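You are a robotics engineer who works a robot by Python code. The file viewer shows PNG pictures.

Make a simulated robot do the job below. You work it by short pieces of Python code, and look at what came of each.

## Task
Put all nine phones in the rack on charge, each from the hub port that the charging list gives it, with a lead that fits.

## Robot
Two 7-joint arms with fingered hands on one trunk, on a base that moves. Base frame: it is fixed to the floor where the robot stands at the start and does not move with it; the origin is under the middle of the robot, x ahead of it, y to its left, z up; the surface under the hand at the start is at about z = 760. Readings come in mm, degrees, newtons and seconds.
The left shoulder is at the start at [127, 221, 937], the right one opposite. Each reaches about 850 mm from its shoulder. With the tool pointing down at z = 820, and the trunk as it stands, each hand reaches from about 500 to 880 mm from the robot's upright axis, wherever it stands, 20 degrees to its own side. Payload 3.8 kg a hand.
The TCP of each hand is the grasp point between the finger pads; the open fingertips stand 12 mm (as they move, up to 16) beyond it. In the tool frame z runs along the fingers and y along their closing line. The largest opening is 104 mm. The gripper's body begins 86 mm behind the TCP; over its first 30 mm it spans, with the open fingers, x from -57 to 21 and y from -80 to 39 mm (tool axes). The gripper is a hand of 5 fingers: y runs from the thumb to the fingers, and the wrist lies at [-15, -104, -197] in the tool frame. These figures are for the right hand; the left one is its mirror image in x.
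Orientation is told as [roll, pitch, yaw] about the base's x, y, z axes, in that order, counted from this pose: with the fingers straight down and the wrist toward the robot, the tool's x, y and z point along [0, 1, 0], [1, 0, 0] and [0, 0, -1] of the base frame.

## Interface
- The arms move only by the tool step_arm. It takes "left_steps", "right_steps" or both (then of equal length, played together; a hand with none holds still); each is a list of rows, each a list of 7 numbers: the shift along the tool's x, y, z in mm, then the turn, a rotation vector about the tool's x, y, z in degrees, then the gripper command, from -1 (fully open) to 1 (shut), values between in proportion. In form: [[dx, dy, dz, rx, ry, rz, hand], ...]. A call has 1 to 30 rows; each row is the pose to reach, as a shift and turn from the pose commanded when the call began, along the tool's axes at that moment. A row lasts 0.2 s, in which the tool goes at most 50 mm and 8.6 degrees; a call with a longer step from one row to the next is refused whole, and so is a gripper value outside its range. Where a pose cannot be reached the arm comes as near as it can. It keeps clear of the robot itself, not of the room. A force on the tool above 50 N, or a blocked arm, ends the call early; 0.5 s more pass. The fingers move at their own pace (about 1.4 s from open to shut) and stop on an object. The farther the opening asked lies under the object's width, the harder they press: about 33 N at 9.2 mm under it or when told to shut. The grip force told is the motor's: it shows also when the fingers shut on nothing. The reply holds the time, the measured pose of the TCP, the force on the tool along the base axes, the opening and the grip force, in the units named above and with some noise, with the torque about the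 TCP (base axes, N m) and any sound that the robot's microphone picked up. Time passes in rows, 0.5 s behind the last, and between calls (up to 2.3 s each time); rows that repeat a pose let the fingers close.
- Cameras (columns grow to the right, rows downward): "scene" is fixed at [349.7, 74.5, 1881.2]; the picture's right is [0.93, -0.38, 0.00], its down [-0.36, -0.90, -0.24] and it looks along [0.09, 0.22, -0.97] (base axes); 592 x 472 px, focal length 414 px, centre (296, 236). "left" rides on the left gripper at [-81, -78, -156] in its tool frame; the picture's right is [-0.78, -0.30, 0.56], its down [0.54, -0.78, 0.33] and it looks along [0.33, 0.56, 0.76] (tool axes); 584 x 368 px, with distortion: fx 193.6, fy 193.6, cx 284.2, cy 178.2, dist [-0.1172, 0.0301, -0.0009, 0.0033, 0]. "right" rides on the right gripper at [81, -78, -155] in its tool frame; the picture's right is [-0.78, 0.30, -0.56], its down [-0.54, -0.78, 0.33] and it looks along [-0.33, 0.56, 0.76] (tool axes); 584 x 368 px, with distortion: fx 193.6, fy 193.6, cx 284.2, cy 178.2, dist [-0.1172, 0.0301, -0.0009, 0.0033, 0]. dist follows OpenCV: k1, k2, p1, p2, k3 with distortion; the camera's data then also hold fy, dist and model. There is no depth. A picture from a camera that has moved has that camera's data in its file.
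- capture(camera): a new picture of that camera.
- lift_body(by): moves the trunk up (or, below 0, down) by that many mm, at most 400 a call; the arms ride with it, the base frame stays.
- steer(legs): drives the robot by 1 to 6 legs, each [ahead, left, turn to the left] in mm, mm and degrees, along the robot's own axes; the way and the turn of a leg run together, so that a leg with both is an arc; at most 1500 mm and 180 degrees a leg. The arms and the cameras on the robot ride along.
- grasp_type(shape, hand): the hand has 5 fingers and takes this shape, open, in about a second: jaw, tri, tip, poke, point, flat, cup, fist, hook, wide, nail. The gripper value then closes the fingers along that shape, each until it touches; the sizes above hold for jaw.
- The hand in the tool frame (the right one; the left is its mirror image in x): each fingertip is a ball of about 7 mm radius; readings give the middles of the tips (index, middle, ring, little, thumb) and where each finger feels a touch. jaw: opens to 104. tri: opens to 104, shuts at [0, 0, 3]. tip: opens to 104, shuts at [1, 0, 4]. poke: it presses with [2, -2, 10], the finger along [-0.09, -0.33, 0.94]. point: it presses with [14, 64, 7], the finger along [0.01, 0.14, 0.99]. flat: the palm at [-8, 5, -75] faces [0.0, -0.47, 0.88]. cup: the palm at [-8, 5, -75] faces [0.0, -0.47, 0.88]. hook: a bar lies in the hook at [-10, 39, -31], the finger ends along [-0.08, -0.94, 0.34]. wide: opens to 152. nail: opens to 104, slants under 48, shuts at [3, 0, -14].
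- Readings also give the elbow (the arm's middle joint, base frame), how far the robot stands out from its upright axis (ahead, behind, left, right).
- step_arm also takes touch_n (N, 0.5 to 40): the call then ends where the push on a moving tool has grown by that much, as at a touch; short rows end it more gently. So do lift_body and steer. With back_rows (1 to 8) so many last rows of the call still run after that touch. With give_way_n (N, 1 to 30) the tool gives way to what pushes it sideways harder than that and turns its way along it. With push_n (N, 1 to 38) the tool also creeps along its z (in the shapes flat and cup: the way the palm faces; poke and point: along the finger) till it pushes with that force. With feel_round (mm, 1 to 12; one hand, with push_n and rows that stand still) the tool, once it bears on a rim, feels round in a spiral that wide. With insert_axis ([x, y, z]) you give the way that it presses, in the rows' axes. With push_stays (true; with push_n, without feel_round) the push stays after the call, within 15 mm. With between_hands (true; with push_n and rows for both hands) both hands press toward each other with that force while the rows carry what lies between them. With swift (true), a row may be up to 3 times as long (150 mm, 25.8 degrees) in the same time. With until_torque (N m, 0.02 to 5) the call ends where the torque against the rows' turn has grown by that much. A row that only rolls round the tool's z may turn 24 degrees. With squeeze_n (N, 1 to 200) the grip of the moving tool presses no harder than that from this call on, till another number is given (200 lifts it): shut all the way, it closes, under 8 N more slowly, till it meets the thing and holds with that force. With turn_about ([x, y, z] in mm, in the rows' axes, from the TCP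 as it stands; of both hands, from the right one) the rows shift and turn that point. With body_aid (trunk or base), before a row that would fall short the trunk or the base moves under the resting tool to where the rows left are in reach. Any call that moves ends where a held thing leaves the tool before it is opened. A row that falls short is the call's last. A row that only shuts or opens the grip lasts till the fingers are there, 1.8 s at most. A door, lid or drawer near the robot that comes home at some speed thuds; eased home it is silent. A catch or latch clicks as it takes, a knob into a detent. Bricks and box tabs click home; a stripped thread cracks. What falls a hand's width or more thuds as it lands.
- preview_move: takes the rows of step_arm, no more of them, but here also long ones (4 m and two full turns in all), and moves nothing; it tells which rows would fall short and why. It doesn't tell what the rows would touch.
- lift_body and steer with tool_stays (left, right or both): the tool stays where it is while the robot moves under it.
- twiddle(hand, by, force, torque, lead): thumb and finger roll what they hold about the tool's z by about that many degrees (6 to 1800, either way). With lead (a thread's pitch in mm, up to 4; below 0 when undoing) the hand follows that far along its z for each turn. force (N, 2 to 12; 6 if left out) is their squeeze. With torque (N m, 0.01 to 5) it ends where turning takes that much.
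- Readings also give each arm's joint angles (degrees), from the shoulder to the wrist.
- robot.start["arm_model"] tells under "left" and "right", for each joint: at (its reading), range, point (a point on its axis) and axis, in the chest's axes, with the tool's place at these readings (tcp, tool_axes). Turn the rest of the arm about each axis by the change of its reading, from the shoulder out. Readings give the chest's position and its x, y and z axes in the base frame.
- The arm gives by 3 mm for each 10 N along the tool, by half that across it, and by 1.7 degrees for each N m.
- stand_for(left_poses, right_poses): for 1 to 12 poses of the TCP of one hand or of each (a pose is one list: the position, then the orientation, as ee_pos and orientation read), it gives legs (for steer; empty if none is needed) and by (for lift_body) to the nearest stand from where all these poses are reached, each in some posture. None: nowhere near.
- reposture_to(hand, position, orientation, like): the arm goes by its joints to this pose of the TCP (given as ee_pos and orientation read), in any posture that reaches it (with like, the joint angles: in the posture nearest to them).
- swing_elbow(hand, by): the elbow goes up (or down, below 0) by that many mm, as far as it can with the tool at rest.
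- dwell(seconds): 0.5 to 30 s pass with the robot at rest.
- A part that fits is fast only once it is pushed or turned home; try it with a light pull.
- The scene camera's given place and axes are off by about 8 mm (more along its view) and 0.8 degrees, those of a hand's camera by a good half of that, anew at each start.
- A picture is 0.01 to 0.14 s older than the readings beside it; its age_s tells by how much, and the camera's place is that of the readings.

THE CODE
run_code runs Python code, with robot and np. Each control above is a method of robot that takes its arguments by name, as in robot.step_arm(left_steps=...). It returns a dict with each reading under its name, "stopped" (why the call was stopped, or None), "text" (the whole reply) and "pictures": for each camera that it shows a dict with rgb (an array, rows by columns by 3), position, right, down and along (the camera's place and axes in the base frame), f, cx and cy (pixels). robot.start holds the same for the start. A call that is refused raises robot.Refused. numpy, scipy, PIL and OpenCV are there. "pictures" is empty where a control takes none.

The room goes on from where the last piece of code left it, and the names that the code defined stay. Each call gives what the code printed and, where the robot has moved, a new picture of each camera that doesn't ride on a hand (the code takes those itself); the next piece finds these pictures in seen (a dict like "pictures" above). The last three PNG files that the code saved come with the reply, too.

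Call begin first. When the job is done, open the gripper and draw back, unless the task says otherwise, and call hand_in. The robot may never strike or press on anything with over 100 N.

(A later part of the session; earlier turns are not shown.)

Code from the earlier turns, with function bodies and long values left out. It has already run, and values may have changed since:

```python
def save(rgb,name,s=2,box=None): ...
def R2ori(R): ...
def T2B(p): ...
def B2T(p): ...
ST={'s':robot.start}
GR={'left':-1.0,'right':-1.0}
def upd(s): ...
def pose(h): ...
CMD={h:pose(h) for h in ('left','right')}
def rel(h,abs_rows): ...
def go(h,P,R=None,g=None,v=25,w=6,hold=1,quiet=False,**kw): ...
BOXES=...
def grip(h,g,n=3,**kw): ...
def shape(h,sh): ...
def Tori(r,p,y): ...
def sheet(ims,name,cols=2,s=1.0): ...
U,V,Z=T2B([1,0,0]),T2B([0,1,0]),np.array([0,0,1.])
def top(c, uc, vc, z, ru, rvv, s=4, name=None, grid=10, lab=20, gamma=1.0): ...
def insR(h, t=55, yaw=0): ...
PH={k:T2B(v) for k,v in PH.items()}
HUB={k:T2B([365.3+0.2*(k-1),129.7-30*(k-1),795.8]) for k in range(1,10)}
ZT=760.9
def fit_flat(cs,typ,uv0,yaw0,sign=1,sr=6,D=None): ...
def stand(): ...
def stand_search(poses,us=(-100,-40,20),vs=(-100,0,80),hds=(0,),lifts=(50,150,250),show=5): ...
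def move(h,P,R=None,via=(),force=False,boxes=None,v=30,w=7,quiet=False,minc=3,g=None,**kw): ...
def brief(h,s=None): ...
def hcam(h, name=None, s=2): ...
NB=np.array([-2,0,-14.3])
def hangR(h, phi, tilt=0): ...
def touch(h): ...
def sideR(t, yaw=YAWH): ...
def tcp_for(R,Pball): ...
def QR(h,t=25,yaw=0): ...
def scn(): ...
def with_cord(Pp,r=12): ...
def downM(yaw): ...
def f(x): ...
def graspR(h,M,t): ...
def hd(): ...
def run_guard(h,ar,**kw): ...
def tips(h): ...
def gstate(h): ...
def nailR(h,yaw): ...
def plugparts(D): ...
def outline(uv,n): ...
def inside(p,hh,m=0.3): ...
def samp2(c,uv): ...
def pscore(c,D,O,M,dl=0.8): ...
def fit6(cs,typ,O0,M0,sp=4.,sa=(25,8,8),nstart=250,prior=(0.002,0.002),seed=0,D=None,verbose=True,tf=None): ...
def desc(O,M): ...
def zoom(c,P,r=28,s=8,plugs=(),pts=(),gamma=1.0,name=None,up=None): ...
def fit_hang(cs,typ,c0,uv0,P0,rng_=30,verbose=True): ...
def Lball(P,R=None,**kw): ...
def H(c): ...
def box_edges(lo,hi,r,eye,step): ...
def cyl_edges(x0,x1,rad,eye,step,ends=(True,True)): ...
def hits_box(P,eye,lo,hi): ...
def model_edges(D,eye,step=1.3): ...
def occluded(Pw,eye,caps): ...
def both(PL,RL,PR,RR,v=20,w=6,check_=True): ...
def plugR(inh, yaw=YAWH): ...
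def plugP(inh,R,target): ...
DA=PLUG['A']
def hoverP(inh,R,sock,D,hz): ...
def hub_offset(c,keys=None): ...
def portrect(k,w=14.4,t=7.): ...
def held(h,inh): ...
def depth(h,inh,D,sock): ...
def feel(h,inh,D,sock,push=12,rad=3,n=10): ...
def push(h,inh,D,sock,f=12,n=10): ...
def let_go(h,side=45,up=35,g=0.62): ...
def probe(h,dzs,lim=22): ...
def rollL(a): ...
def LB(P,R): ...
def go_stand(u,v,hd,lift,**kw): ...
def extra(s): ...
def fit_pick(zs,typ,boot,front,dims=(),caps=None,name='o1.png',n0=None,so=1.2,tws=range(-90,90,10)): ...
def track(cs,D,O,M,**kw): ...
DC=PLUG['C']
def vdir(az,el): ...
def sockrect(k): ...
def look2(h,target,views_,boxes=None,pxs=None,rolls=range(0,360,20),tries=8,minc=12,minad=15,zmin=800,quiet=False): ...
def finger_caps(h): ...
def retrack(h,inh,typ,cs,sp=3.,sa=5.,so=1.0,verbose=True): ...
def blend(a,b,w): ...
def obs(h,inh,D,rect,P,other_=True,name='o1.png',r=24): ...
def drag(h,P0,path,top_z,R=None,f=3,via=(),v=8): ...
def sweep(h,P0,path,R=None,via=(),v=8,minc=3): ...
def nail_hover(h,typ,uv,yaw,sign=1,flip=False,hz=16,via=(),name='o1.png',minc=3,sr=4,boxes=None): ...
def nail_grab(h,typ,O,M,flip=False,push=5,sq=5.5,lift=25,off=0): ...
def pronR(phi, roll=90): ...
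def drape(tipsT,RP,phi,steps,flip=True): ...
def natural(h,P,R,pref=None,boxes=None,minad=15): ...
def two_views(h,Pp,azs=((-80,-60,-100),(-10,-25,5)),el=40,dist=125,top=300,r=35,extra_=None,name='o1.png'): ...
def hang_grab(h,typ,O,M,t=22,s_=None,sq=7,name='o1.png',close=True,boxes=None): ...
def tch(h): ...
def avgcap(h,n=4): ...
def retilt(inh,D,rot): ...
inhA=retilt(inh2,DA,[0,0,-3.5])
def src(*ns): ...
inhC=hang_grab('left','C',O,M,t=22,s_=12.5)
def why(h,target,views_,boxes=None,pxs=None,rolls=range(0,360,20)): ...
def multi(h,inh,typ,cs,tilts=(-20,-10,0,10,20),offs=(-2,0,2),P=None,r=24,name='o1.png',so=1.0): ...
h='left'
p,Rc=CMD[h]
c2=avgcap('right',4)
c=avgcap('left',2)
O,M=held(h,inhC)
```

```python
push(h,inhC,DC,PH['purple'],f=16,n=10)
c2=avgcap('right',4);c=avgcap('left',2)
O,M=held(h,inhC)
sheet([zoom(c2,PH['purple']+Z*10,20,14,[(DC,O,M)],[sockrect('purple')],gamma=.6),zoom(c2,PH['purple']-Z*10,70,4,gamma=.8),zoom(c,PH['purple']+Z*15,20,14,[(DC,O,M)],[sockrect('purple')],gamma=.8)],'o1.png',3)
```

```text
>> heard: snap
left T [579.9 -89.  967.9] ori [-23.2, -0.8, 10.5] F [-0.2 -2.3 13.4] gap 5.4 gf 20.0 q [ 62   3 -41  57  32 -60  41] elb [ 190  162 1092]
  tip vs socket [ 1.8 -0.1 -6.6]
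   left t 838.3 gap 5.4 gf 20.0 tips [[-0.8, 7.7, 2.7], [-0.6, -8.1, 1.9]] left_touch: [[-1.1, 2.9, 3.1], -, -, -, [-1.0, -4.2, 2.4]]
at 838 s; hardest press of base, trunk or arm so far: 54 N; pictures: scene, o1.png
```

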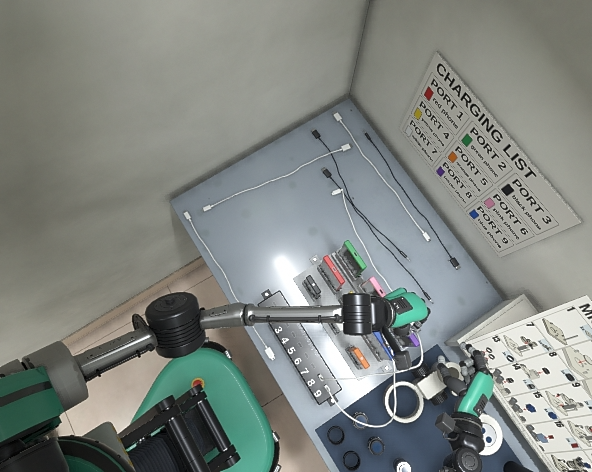

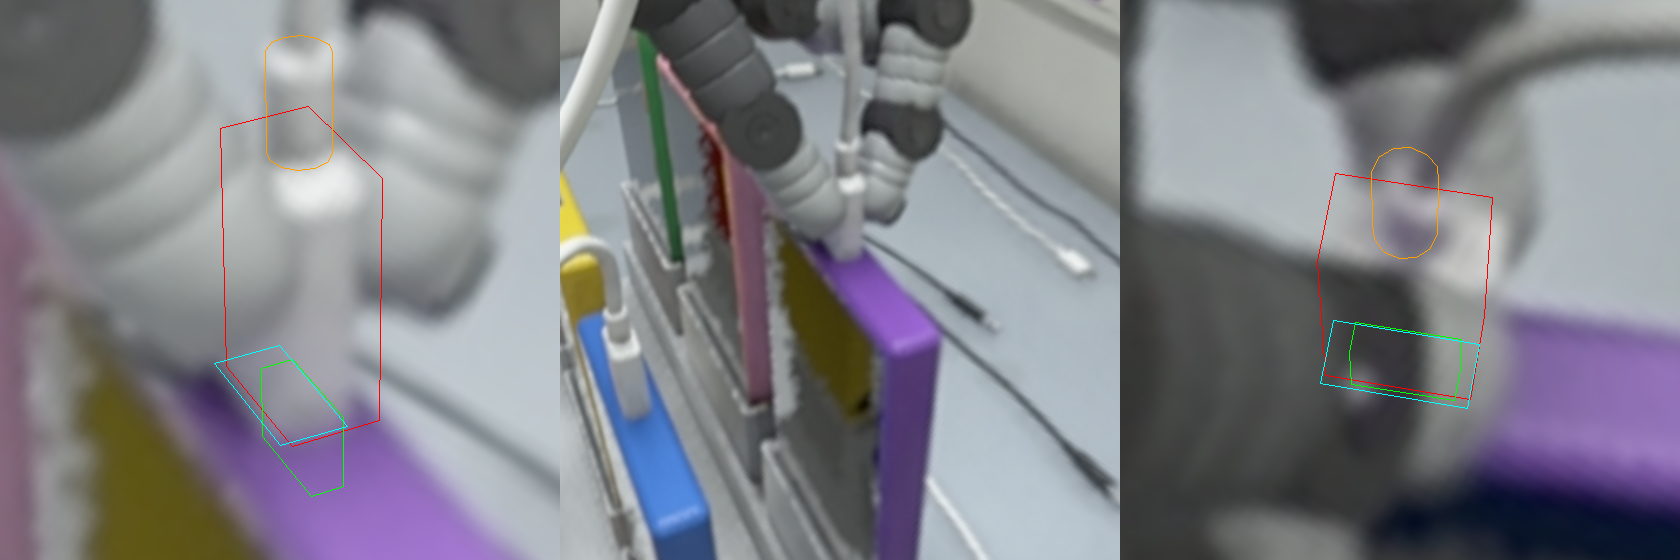

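```python
go(h,CMD[h][0]+Z*1.5,v=1,hold=2)
let_go('left',g=0.68)
go('left',CMD['left'][0]+Z*50+V*40,v=15)
c2=avgcap('right',2)
zoom(c2,PH['purple']-U*20,70,6,gamma=.8,name='o1.png')
c=hcam('left','o2.png')
```

```text
left T [577.9 -89.7 968.3] ori [-23.2, -0.8, 10.5] F [ 0.1 -2.1 13.9] gap 5.3 gf 20.3 q [ 62   3 -41  57  32 -60  41] elb [ 191  165 1088]
  !! short 11.7 0.8
left T [ 581.8  -43.6 1005. ] ori [-22.9, 0.0, 10.5] F [0.2 0.2 0.7] gap 19.9 gf 0.1 q [ 62   8 -38  63  36 -67  38] elb [ 193  192 1095]
left T [ 580.7   -1.7 1054.4] ori [-22.9, 0.0, 10.5] F [-0.2 -0.2 -0.1] gap 19.9 gf 0.0 q [ 65  12 -34  66  39 -73  36] elb [ 197  214 1112]
at 847 s; hardest press of base, trunk or arm so far: 54 N; pictures: scene, o1.png, o2.png
```

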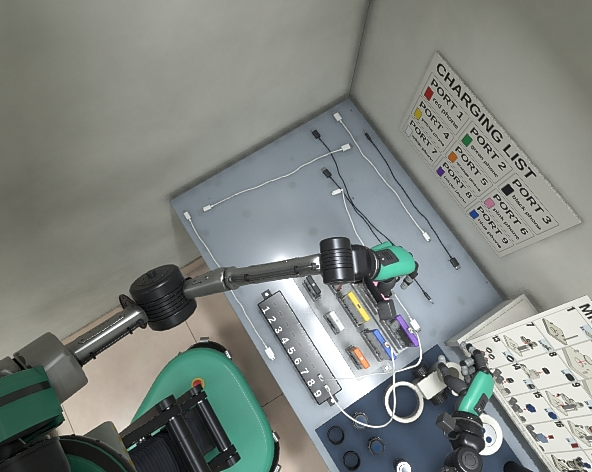

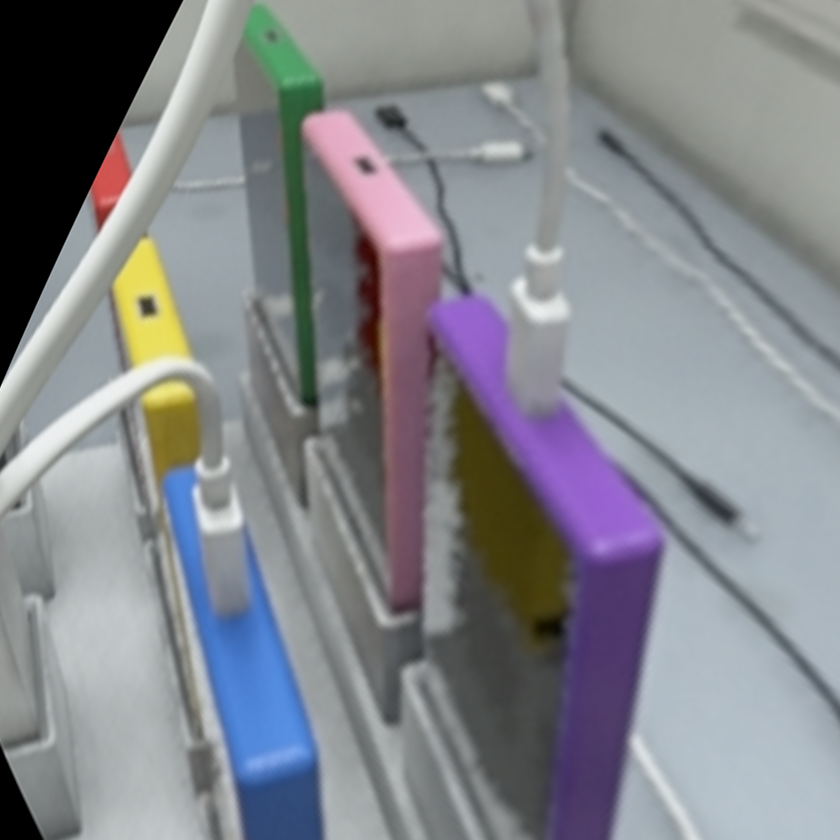

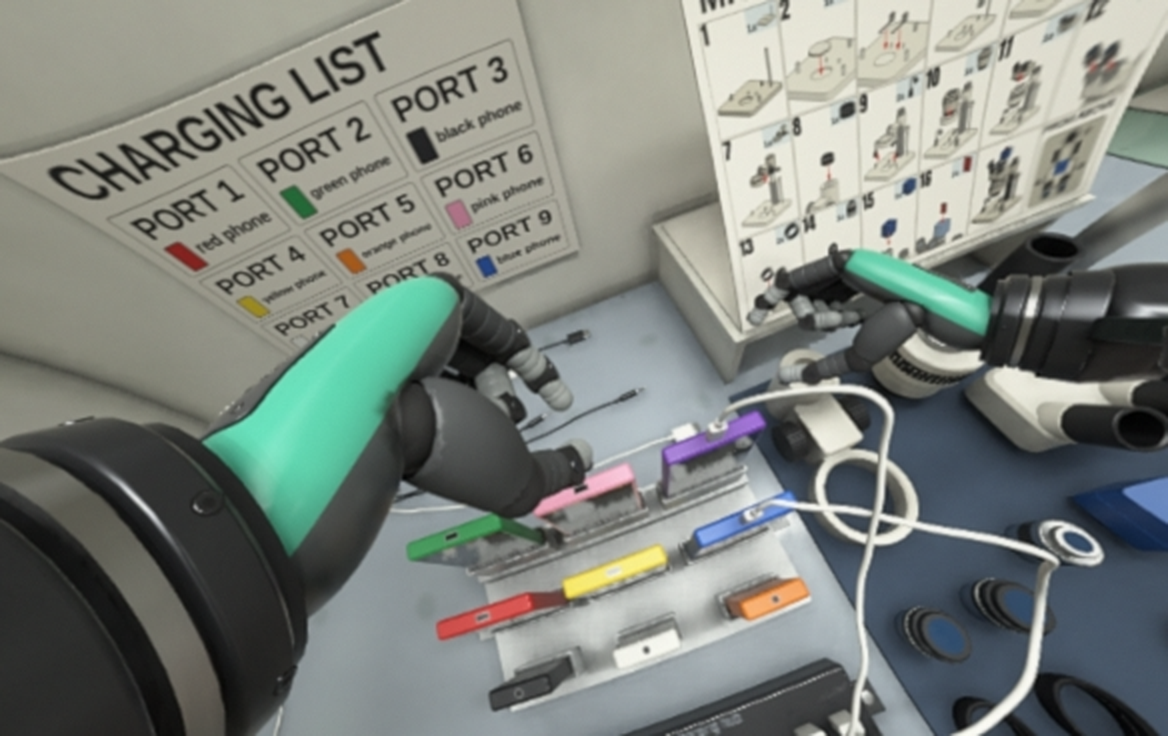

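```python
def relax(h,lim=2.0,n=6):
    for k in range(n):
        s=upd(robot.dwell(seconds=0.5));f=np.array(s[h+'_mean force']);
        if f[2]<lim: break
        d=np.clip(f*0.55,-5,5);p,R=CMD[h]
        s=upd(robot.step_arm(**{h+'_steps':rel(h,[(p+d,R,GR[h])]*2)}));extra(s);CMD[h]=(p+d,R)
    print('  relaxed F',B2T(f).round(1));CMD[h]=pose(h)
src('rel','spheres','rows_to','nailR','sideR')
print(ST['s']['left_fingertips'])
R_=plugR(inhA);P_=hoverP(inhA,R_,HUB[6],DA,-8)
for t in ST['s']['left_fingertips']: print(B2T(P_+R_@np.array(t)-HUB[6]).round(0))
```

```text
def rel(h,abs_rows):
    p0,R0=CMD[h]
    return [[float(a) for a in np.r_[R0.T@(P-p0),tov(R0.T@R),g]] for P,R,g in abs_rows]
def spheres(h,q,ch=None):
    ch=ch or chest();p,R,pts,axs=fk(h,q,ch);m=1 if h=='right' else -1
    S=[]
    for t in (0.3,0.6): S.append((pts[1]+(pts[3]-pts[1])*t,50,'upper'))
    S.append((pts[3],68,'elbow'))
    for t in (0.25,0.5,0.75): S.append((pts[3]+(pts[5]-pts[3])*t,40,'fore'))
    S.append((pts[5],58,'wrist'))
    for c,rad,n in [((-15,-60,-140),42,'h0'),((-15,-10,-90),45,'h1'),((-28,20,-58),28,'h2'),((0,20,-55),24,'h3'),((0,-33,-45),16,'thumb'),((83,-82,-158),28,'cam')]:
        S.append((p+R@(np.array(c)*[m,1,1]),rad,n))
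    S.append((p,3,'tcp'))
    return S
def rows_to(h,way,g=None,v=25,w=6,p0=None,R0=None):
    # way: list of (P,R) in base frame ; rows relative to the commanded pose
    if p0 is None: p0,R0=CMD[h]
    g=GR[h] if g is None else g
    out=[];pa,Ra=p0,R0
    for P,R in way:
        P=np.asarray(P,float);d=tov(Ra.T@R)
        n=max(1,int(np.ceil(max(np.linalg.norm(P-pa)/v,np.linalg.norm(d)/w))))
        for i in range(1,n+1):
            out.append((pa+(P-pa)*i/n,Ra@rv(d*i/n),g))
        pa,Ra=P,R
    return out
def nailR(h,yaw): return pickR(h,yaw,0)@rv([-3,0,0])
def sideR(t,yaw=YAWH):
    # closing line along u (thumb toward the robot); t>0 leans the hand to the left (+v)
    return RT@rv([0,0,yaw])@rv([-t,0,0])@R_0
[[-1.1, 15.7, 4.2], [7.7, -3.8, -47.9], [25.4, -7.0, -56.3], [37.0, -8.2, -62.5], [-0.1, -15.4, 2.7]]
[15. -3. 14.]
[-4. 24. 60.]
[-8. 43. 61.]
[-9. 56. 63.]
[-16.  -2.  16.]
at 847 s; hardest press of base, trunk or arm so far: 54 N; pictures: none, as the robot has not moved
```

```python
BOXES['arc8']=([365,-165,830],[580,-85,1045])
bx=dict(BOXES);bx.pop('arc8')
move('right',T2B([600,-260,1060]),CMD['right'][1],boxes=bx,minc=-5)
move('right',T2B([420,-300,1120]),hangR('right',60),boxes=bx)
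move('left',T2B([560,200,1050]),Tori(0,-10,25))
c=look2('left',T2B([700,300,ZT]),[(20,65,380),(30,60,400),(10,60,420)],pxs=[(420,180),(400,200),(450,200)],rolls=range(0,360,20),minc=25)
if c is not None:
    save(c['rgb'],'o2.png',2);top(c,680,230,ZT+3,210,330,s=2,name='o1.png',grid=50,lab=50)
```

```text
right T [ 600.2 -260.  1063. ] ori [43.8, -15.6, 9.9] F [-0.8 -0.1 -0.4] gap 40.9 gf 0.0 q [  97   48 -109   66  -22   21  161] elb [ 147 -470 1235]
right T [ 421.  -298.2 1117.2] ori [90.0, 0.0, -19.5] F [-0.2  0.2 -0.9] gap 40.9 gf 0.0 q [-13  64   5 121  14  -4 138] elb [ -75 -540 1101]
left T [ 559.   199.9 1049.5] ori [0.3, -10.3, 35.7] F [ 0.7 -0.2  0.6] gap 19.9 gf 0.0 q [ 60  31 -40  85  17 -87  51] elb [ 162  302 1098]
left T [592.6 367.  970.7] ori [-1.1, -10.6, 44.4] F [-0.  -0.1  0.3] gap 19.9 gf 0.0 q [ 57  37 -35  64  18 -66  46] elb [ 140  332 1098]
   view (20, 65, 380, (400, 200))
at 856 s; hardest press of base, trunk or arm so far: 54 N; pictures: scene, o2.png, o1.png
```

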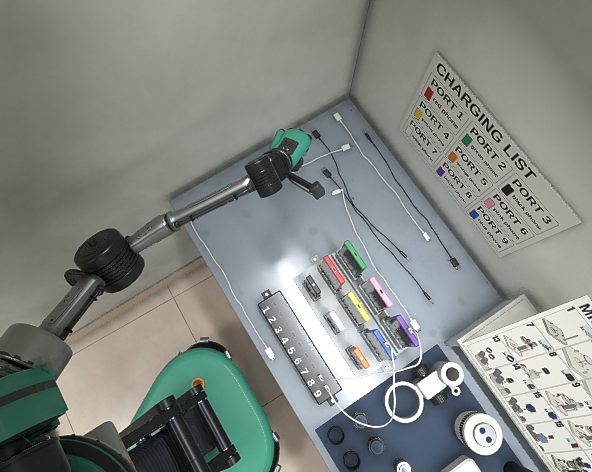

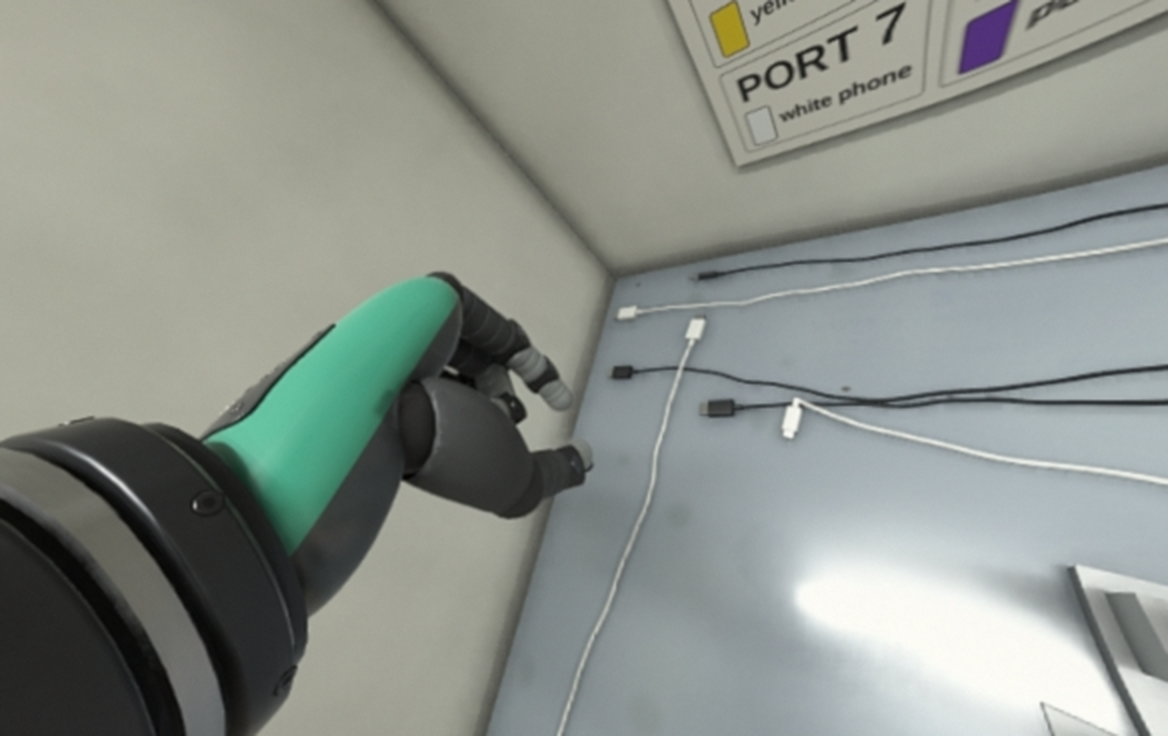

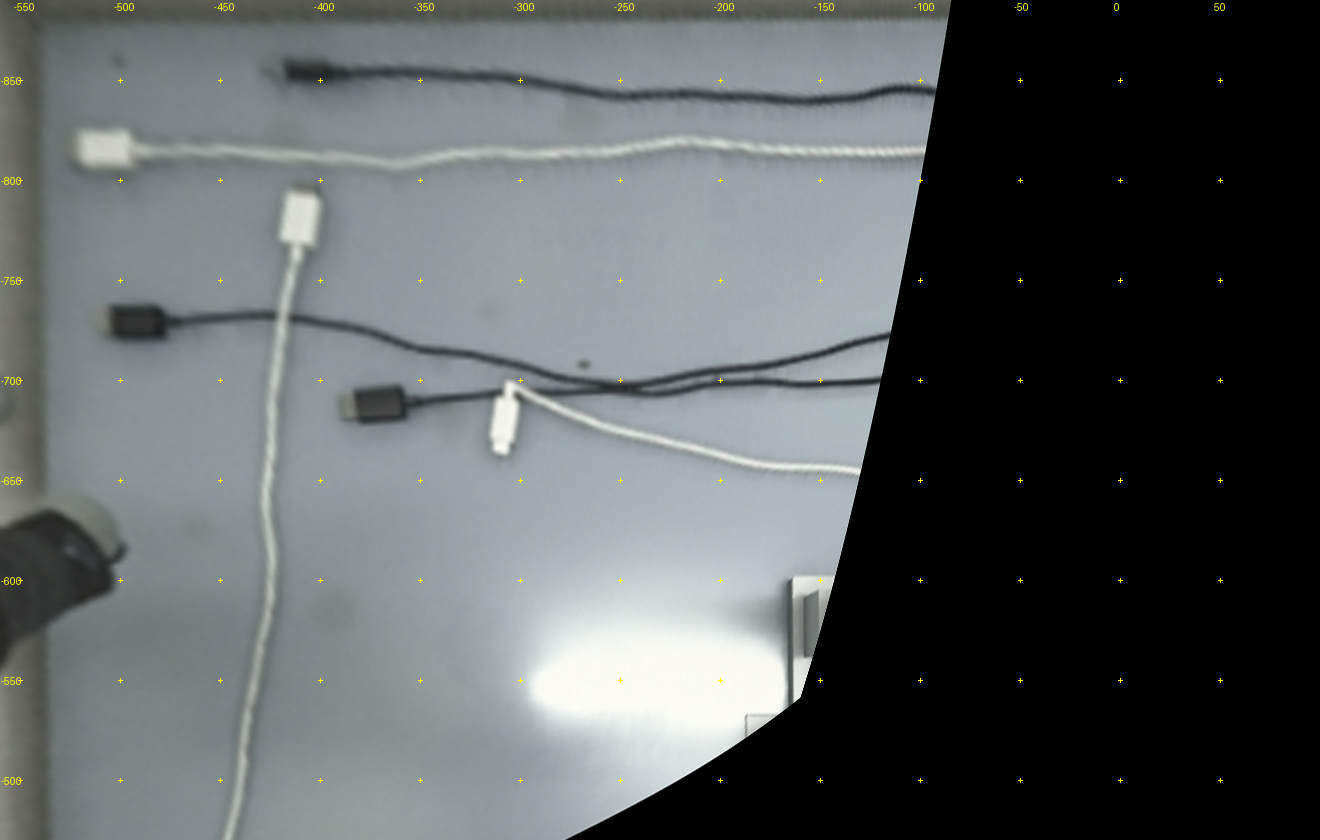

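```python
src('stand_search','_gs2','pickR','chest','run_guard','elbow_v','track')
O,M=fit_flat([c],'A',(688.5,370),93,sign=-1,sr=4)
print(R2ori(nailR('left',93+180)),stand())
```

```text
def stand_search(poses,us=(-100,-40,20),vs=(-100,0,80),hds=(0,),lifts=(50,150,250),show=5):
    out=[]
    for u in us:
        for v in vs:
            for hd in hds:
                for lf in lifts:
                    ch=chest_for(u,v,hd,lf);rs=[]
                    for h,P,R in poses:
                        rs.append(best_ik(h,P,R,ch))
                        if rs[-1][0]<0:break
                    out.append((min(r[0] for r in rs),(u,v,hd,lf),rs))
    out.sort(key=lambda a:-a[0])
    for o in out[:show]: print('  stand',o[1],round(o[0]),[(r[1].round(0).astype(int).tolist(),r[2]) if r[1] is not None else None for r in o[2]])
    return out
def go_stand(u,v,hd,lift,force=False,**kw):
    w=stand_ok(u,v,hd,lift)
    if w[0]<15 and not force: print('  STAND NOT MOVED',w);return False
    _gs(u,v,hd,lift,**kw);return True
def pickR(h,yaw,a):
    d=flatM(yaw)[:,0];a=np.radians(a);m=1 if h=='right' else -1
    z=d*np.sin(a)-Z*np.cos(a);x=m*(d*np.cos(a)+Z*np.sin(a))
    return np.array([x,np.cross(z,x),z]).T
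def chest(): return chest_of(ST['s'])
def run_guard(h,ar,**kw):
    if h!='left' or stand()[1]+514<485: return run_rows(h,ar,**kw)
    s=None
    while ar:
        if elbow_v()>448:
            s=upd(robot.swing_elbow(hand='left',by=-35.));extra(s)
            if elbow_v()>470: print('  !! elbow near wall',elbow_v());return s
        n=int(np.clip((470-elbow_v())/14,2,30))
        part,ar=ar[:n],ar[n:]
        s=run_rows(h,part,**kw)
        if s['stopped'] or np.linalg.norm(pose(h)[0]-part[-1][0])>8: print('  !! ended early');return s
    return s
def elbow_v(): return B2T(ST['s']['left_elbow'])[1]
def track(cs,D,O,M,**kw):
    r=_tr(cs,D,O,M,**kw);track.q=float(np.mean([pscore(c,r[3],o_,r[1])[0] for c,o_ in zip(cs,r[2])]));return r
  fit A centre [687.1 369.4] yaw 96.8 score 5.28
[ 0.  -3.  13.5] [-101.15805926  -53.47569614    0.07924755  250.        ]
at 856 s; hardest press of base, trunk or arm so far: 54 N; pictures: none, as the robot has not moved
```

```python
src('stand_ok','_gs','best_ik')
R=nailR('left',96.8+180);P=T2B([687.1,369.4,ZT+7.5])-R@NB
out=stand_search([('left',P,R),('left',P+Z*80,R)],us=(-100,-40,0,35),vs=(-53,),hds=(0,),lifts=(50,150,250),show=8)
```

```text
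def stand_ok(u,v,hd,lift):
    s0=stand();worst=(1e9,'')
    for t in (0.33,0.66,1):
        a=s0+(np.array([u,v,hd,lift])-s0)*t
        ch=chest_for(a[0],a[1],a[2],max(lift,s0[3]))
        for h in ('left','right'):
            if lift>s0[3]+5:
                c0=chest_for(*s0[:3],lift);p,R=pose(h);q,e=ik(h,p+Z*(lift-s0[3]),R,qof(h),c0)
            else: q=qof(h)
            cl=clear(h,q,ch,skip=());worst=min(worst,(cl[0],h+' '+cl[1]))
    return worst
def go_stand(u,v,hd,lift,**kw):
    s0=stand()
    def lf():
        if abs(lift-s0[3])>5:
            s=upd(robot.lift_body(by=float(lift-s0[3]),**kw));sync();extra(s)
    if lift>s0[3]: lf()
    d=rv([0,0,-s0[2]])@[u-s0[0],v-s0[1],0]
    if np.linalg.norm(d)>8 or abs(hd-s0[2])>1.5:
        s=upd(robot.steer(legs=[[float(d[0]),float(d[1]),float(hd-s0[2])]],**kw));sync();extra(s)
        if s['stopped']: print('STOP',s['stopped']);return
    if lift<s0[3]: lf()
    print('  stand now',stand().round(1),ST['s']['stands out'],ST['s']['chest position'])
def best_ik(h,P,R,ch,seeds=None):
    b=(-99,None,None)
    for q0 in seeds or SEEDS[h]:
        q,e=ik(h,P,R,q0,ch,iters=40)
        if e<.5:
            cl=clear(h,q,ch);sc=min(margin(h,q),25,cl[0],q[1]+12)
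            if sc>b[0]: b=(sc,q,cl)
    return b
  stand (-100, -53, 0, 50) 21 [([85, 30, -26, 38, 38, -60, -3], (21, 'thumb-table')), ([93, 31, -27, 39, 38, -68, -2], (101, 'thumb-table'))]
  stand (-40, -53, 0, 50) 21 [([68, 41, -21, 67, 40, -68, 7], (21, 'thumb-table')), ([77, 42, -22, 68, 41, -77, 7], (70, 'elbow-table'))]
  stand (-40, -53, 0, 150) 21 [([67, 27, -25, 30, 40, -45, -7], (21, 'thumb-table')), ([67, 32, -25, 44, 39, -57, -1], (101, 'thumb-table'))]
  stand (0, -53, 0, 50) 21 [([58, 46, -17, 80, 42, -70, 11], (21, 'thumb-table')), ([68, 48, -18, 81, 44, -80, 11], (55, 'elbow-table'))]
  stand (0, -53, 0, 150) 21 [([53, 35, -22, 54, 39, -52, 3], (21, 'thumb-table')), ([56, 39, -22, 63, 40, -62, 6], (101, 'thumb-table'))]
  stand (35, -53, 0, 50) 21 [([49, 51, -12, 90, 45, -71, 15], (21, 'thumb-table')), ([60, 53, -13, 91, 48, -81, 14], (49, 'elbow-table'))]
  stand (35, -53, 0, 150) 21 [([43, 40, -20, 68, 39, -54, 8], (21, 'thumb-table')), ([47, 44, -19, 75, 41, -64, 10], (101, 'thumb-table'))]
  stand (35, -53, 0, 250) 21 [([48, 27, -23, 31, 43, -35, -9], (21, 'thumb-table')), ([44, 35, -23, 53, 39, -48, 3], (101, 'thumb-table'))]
at 856 s; hardest press of base, trunk or arm so far: 54 N; pictures: none, as the robot has not moved
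```

```python
move('right',T2B([380,-300,1260]),hangR('right',60))
move('left',T2B([560,330,1120]),Tori(0,-10,15))
go_stand(*stand()[:3],50)
brief('left');brief('right')
O,M=nail_hover('left','A',(687.1,369.4),96.8,sign=-1,flip=True)
```

```text
right T [ 380.1 -299.  1261.1] ori [90.0, 0.1, -19.5] F [ 0.3 -0.1 -0.5] gap 40.9 gf 0.0 q [-45  75  57 134  51 -15 126] elb [-101 -559 1181]
left T [ 560.7  331.2 1120. ] ori [0.1, -10.1, 25.6] F [ 0.2 -0.1 -0.2] gap 19.9 gf 0.0 q [ 65  44 -31  79  36 -79  26] elb [ 137  364 1145]
  >> the right hand was carried 14.0 mm aside
  stand now [-102.4  -51.5    0.1   50. ] [696.0, 392.0, 493.0, 534.0] [-24.9, -56.9, 1013.7]
left T [559.  331.6 923.7] ori [0.0, -10.3, 25.8] F [-0.1  0.9 -0.3] gap 19.9 gf 0.1 q [ 67  44 -11  98  32 -93  24] elb [186 367 879]
right T [ 395.5 -300.6 1035.9] ori [88.3, 2.4, -19.7] F [ 0.   0.6 -0.8] gap 40.9 gf 0.1 q [ -4  50  45 144  72 -41  95] elb [ -42 -508  837]
left T [674.5 379.4 771. ] ori [0.0, -3.0, 17.1] F [ 0.5 -0.8  0.7] gap 27.3 gf 0.0 q [ 80  31 -19  46  34 -65  -3] elb [239 313 906]
  fit A centre [687.5 369.6] yaw 96.0 score 3.86
at 869 s; hardest press of base, trunk or arm so far: 54 N; pictures: scene, o1.png
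```

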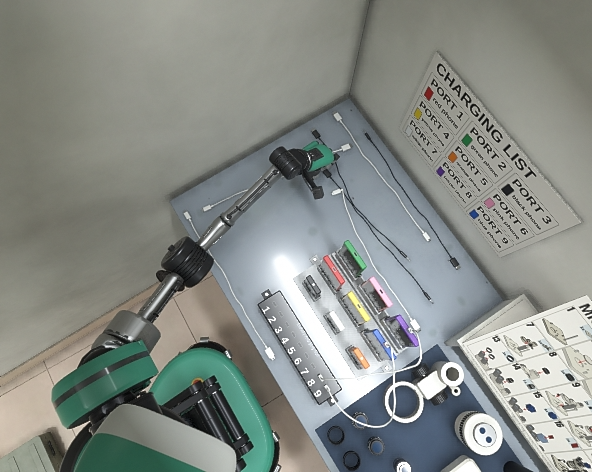

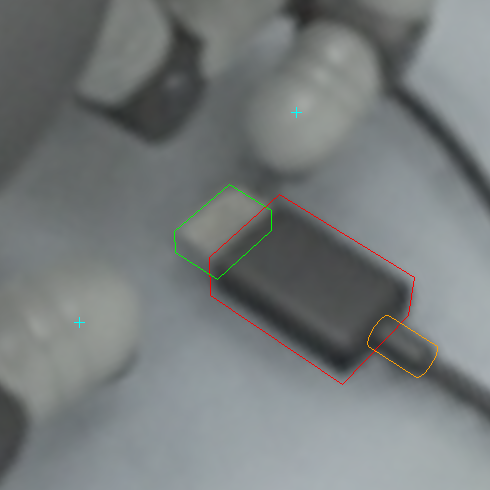

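```python
ok=nail_grab('left','A',O,M,flip=True);print(ok)
c=hcam('left','o1.png')
```

```text
left t 875.2 gap 10.6 gf 6.1 tips [[-4.0, 11.6, -14.3], [-3.7, -13.9, -15.4]] left_touch: [[-2.9, 7.0, -12.1], -, -, -, [-3.1, -10.2, -12.8]]
   left t 877.0 gap 10.4 gf 3.8 tips [[-3.4, 11.2, -14.1], [-2.6, -15.0, -15.4]] left_touch: [[-1.1, 6.5, -11.4], -, -, -, [-1.6, -9.1, -10.2]]
True
at 877 s; hardest press of base, trunk or arm so far: 54 N; pictures: scene, o1.png
```

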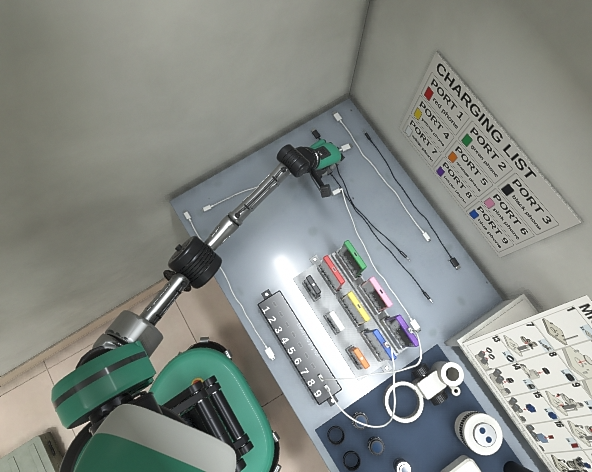

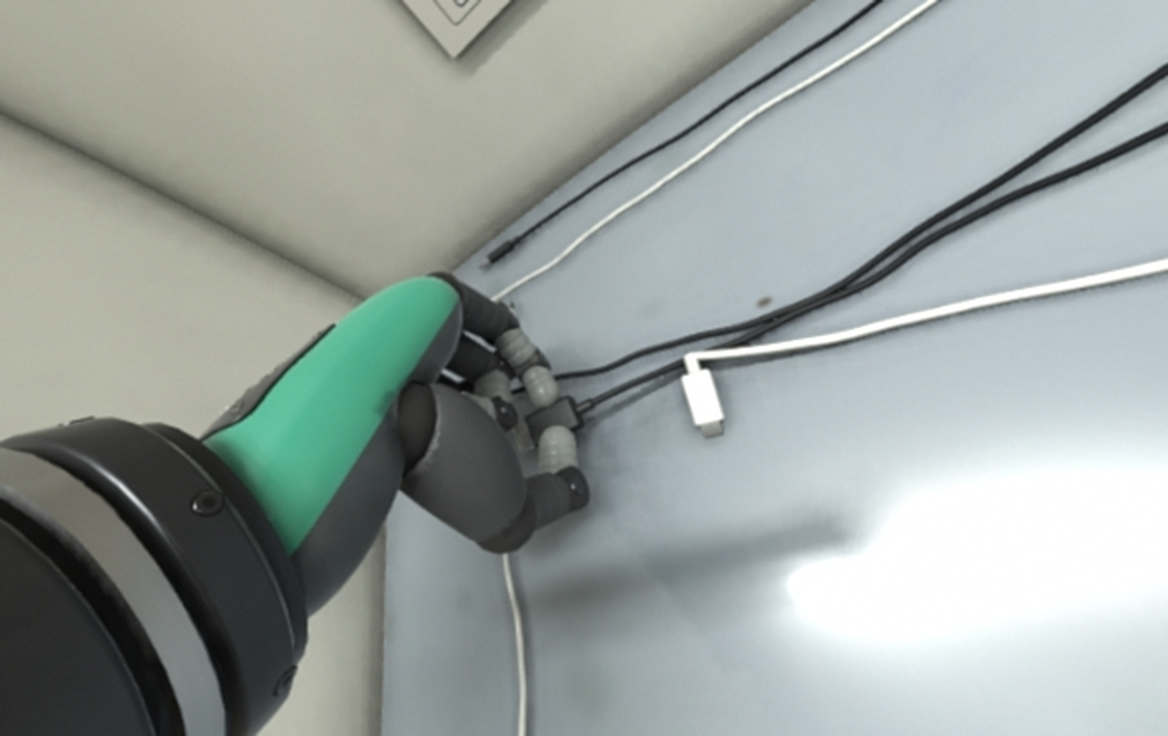

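```python
h='left'
go(h,CMD[h][0]+Z*45+U*22-V*8,v=6);gstate(h)
c=hcam('left','o1.png')
```

```text
left T [711.5 361.2 818.4] ori [0.0, -3.1, 16.6] F [0.6 0.6 0.6] gap 10.3 gf 2.7 q [103  21 -22  13  31 -57 -12] elb [ 282  263 1003]
   left t 879.5 gap 10.3 gf 2.7 tips [[-3.6, 11.3, -13.3], [-2.6, -15.0, -15.4]] left_touch: [[-2.3, 5.6, -12.0], -, -, -, [-1.4, -9.9, -9.1]]
at 880 s; hardest press of base, trunk or arm so far: 54 N; pictures: scene, o1.png
```

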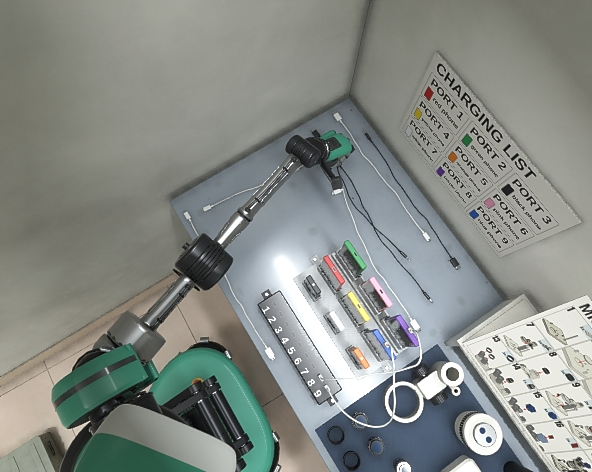

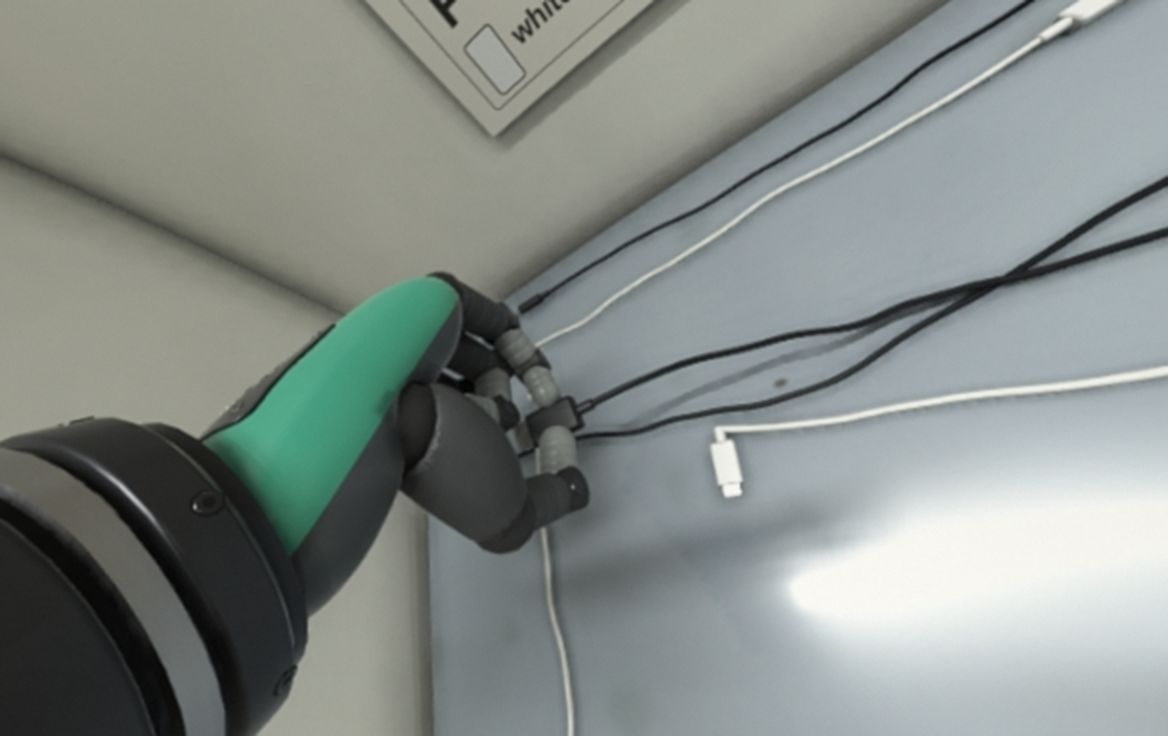

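```python
r=Lball([655,320,920],Tori(0,-12,15),v=12);gstate(h)
if r:
    go_stand(*stand()[:3],250);gstate(h)
    r=Lball([590,290,1210],insR('left',40,50),v=14,w=5);gstate(h)
c=hcam('left','o1.png')
```

```text
left T [659.  326.8 904.2] ori [-0.2, -11.9, 25.6] F [ 0.2 -0.1  0. ] gap 10.3 gf 3.3 q [ 80  33 -20  73  25 -79  19] elb [238 321 905]
   left t 881.9 gap 10.3 gf 3.3 tips [[-3.6, 11.3, -13.3], [-2.6, -15.0, -15.4]] left_touch: [[-2.0, 5.9, -11.9], -, -, -, [-0.1, -8.5, -9.8]]
  stand now [-100.4  -52.7    0.1  250. ] [806.0, 392.0, 438.0, 491.0] [-96.0, -71.4, 1226.8]
   left t 884.9 gap 10.3 gf 2.7 tips [[-3.6, 11.3, -13.3], [-2.6, -15.0, -15.4]] left_touch: [[-1.9, 5.7, -11.7], -, -, -, [-0.7, -8.8, -8.9]]
left T [ 595.6  297.5 1202.8] ori [40.2, 0.0, -29.4] F [-0.4  0.1 -1.8] gap 10.3 gf 3.1 q [ 74  30 -22  71  34 -80 -46] elb [ 185  306 1159]
   left t 888.3 gap 10.3 gf 3.1 tips [[-3.6, 11.3, -13.3], [-2.6, -15.0, -15.4]] left_touch: [[-2.0, 5.6, -12.0], -, -, -, [-1.2, -9.1, -9.1]]
at 888 s; hardest press of base, trunk or arm so far: 54 N; pictures: scene, o1.png
```

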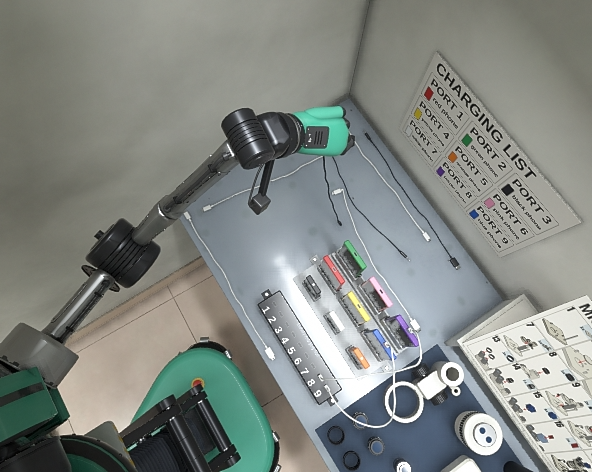

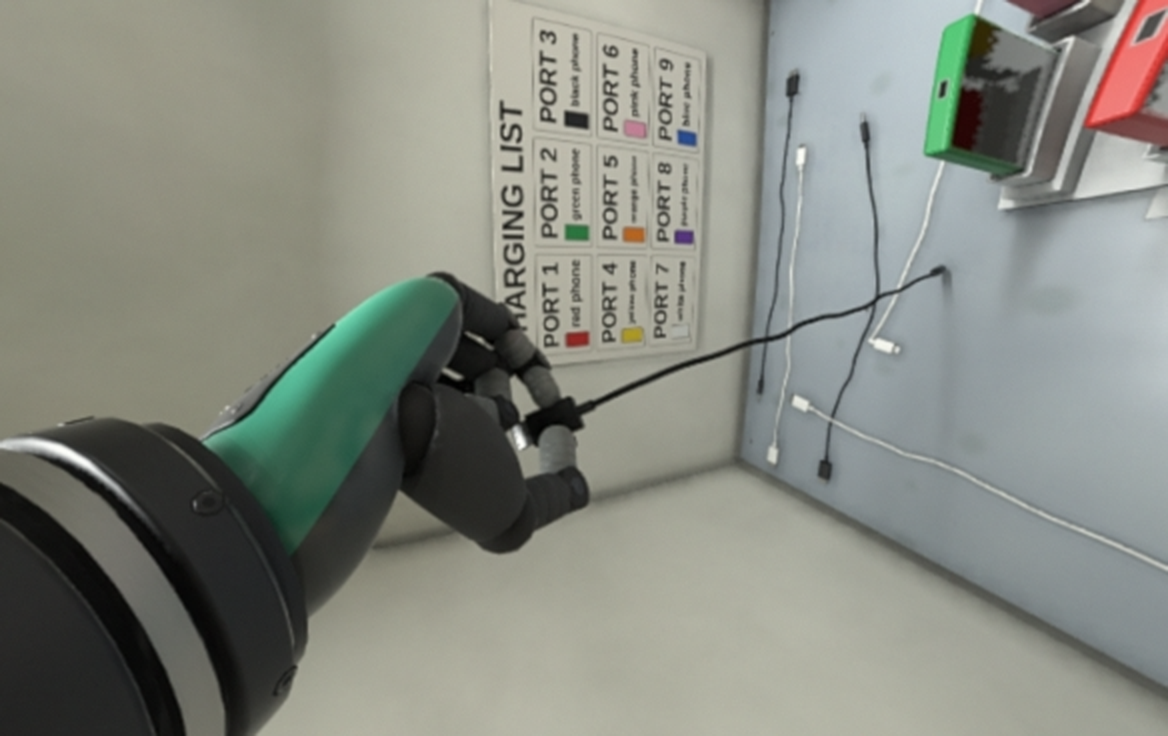

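```python
r=Lball([490,250,1290],pronR(10),v=14,w=5);gstate(h)
RP=hangR('right',60)
if ST['s']['right_shape']!='tip': shape('right','tip')
grip('right',-0.3,1)
Pc0=T2B([490,250,1130])
move('right',Pc0-RP[:,2]*90,RP,via=[(T2B([380,-100,1170]),RP)])
upd(robot.dwell(seconds=1.5))
cl=hcam('left');cr=hcam('right')
sheet([top(cl,490,250,1130,60,60,s=5,grid=10),top(cr,490,250,1130,60,60,s=5,grid=10)],'o1.png');save(cr['rgb'],'o2.png',2)
```

```text
left T [ 504.5  252.3 1291. ] ori [89.5, -0.2, -69.5] F [-0.6 -0.9 -0.4] gap 10.2 gf 3.2 q [ 38  50   0 111  70 -46 -93] elb [  62  393 1087]
   left t 894.0 gap 10.2 gf 3.2 tips [[-3.6, 11.3, -13.3], [-2.6, -15.0, -15.4]] left_touch: [[-3.7, 6.4, -12.1], -, -, -, [-2.0, -8.9, -8.6]]
right T [ 441.3  172.3 1133.9] ori [90.2, 0.1, -19.4] F [-0.5  0.7  0. ] gap 66.6 gf 0.0 q [ 42  -4 -59  93 -35 -50 148] elb [ 124 -227 1007]
at 901 s; hardest press of base, trunk or arm so far: 54 N; pictures: scene, o1.png, o2.png
```

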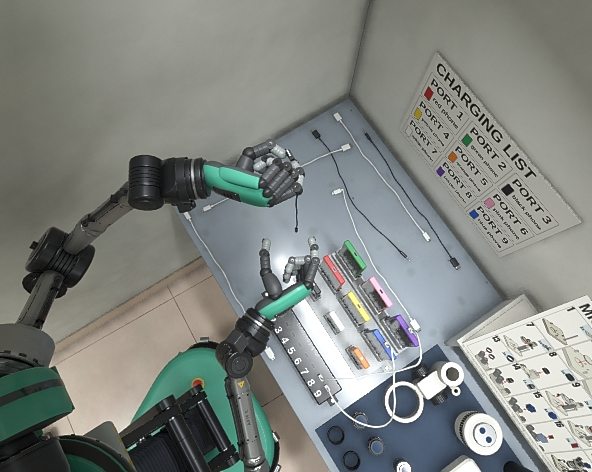

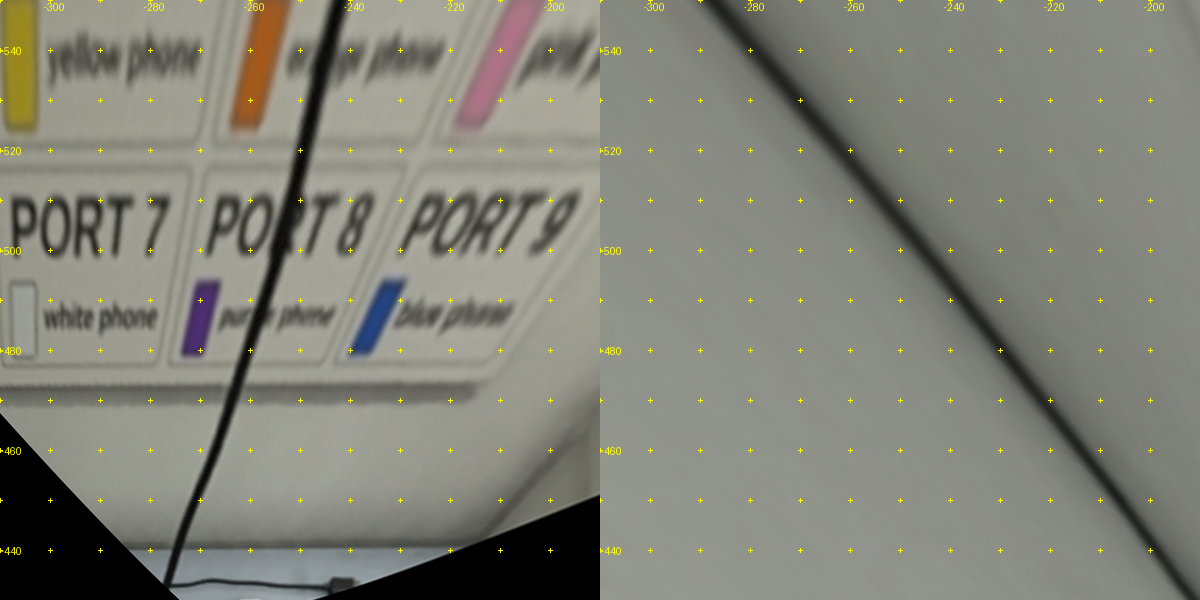

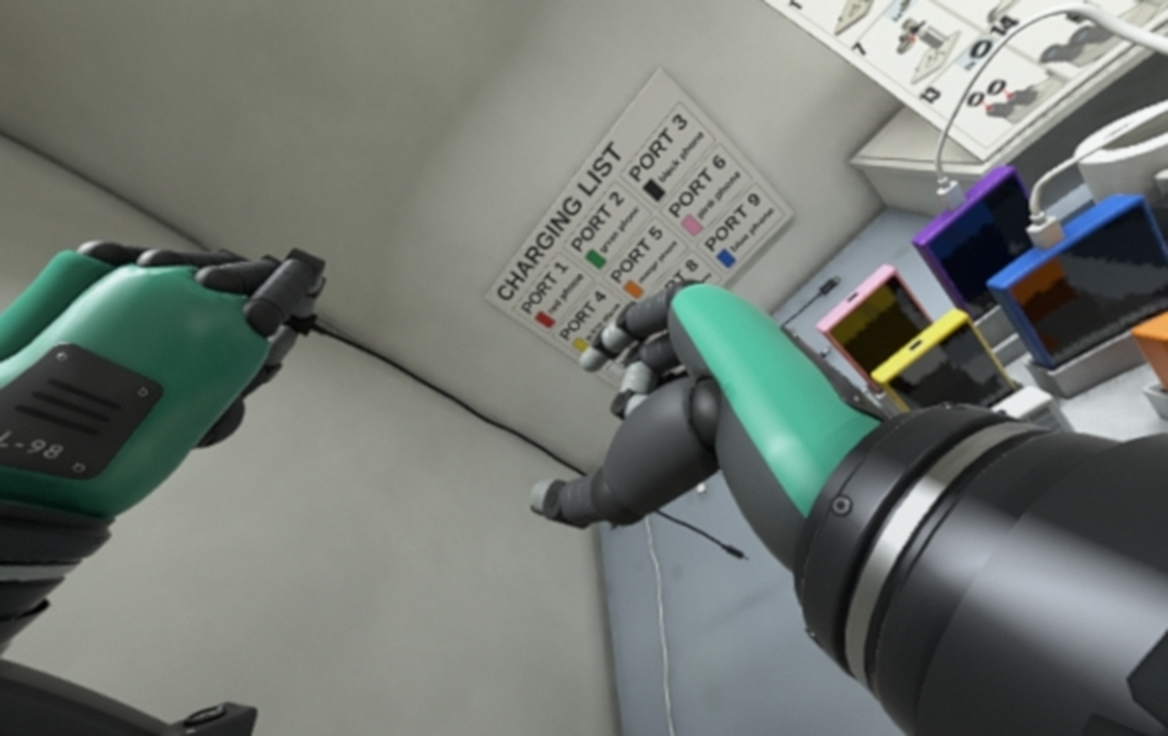

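```python
def ring_at(u,v,z=1130):
    Pc=T2B([u,v,z]);move('right',Pc+RP[:,2]*17,RP,v=12)
    grip('right',1.0,5,squeeze_n=3);gstate('right')
    cr=hcam('right');p,R=pose('right');return zoom(cr,p-R[:,2]*10,50,5,name='o1.png',up=R[:,1])
ring_at(508.5,252);None
```

```text
right T [ 517.6  267.  1128.6] ori [90.2, 0.1, -19.4] F [ 0.3  0.  -0.2] gap 66.6 gf 0.1 q [ 64 -23 -67  48 -38 -40 173] elb [ 162 -135 1107]
   right t 907.6 gap 0.0 gf 2.7 tips [[1.5, 1.1, 4.6], [-1.0, -7.7, 3.9]] None
at 908 s; hardest press of base, trunk or arm so far: 54 N; pictures: scene, o1.png
```

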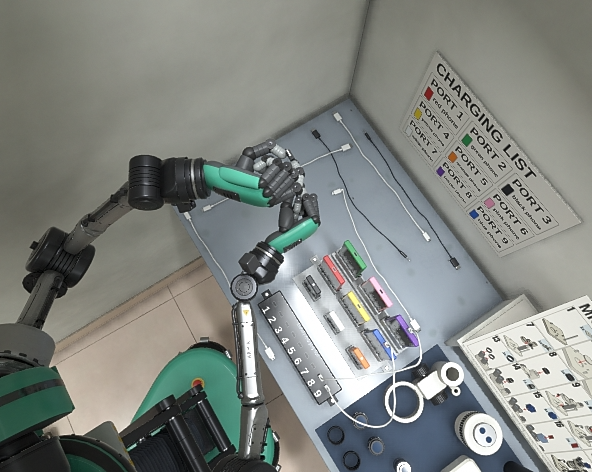

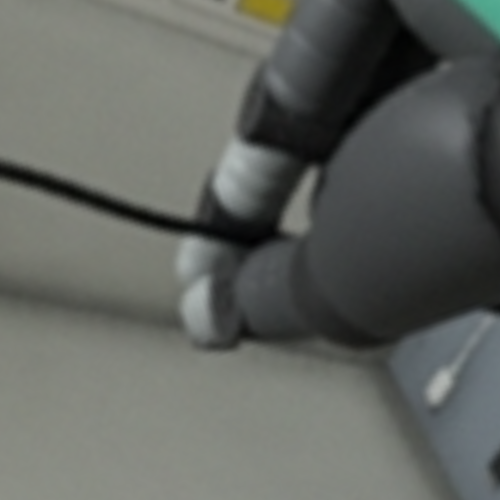

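```python
ok=drape([460,175,1140],RP,-30,[(60,125,60),(115,50,15),(110,-40,-30),(42,-95,-75)]);print(ok);gstate('left');gstate('right')
cl=hcam('left','o1.png');cr=hcam('right','o2.png')
```

```text
left T [ 504.   220.2 1266.2] ori [90.1, -30.3, -109.7] F [ 0.3 -0.4  0.6] gap 10.2 gf 3.4 q [  44   32    7   82  120  -69 -122] elb [ 110  330 1054]
right T [ 463.5  175.1 1139.2] ori [90.1, 0.0, -19.4] F [ 1.1 -0.3 -0.4] gap 0.0 gf 2.7 q [ 58   1 -70  89 -28 -54 163] elb [ 174 -254 1062]
  hands apart 141 max 158
left T [ 531.2  267.6 1189.6] ori [88.7, -75.2, -108.3] F [ 0.3  0.1 -0.6] gap 10.2 gf 3.3 q [  33   22   15   77  131  -55 -106] elb [  84  288 1004]
right T [ 459.   174.4 1139. ] ori [90.1, 0.1, -19.4] F [ 0.   0.1 -0.5] gap 0.0 gf 3.0 q [ 57   1 -70  90 -28 -55 162] elb [ 173 -252 1062]
  hands apart 128 max 135
left T [ 527.1  264.1 1098.2] ori [-90.2, -59.8, 70.7] F [-0.2 -1.1  0.3] gap 10.2 gf 3.1 q [ 18  10  16  87 137 -31 -85] elb [ 28 227 955]
right T [ 459.2  174.3 1138.8] ori [89.7, 0.1, -19.5] F [-0.3  0.1  0.2] gap 0.0 gf 3.2 q [ 57   1 -70  90 -27 -55 162] elb [ 173 -252 1062]
  hands apart 120 max 123
left T [ 493.8  201.3 1044.9] ori [-89.7, -14.9, 70.5] F [ 0.4  0.4 -0.3] gap 10.2 gf 3.1 q [  2  12   0 109 140  12 -51] elb [-52 230 940]
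right T [ 458.6  175.1 1138. ] ori [89.7, 0.1, -19.3] F [-0.3  0.3  0. ] gap 0.0 gf 2.6 q [ 57   1 -70  90 -27 -55 162] elb [ 173 -252 1062]
  hands apart 103 max 114
True
   left t 918.9 gap 10.2 gf 3.1 tips [[-3.6, 11.3, -13.3], [-2.6, -15.0, -15.4]] left_touch: [[-3.5, 6.3, -11.8], -, -, -, [-1.3, -9.2, -7.8]]
   right t 918.9 gap 0.0 gf 2.6 tips [[1.8, 4.4, 3.9], [-0.5, -6.3, 4.5]] None
at 919 s; hardest press of base, trunk or arm so far: 54 N; pictures: scene, o1.png, o2.png
```

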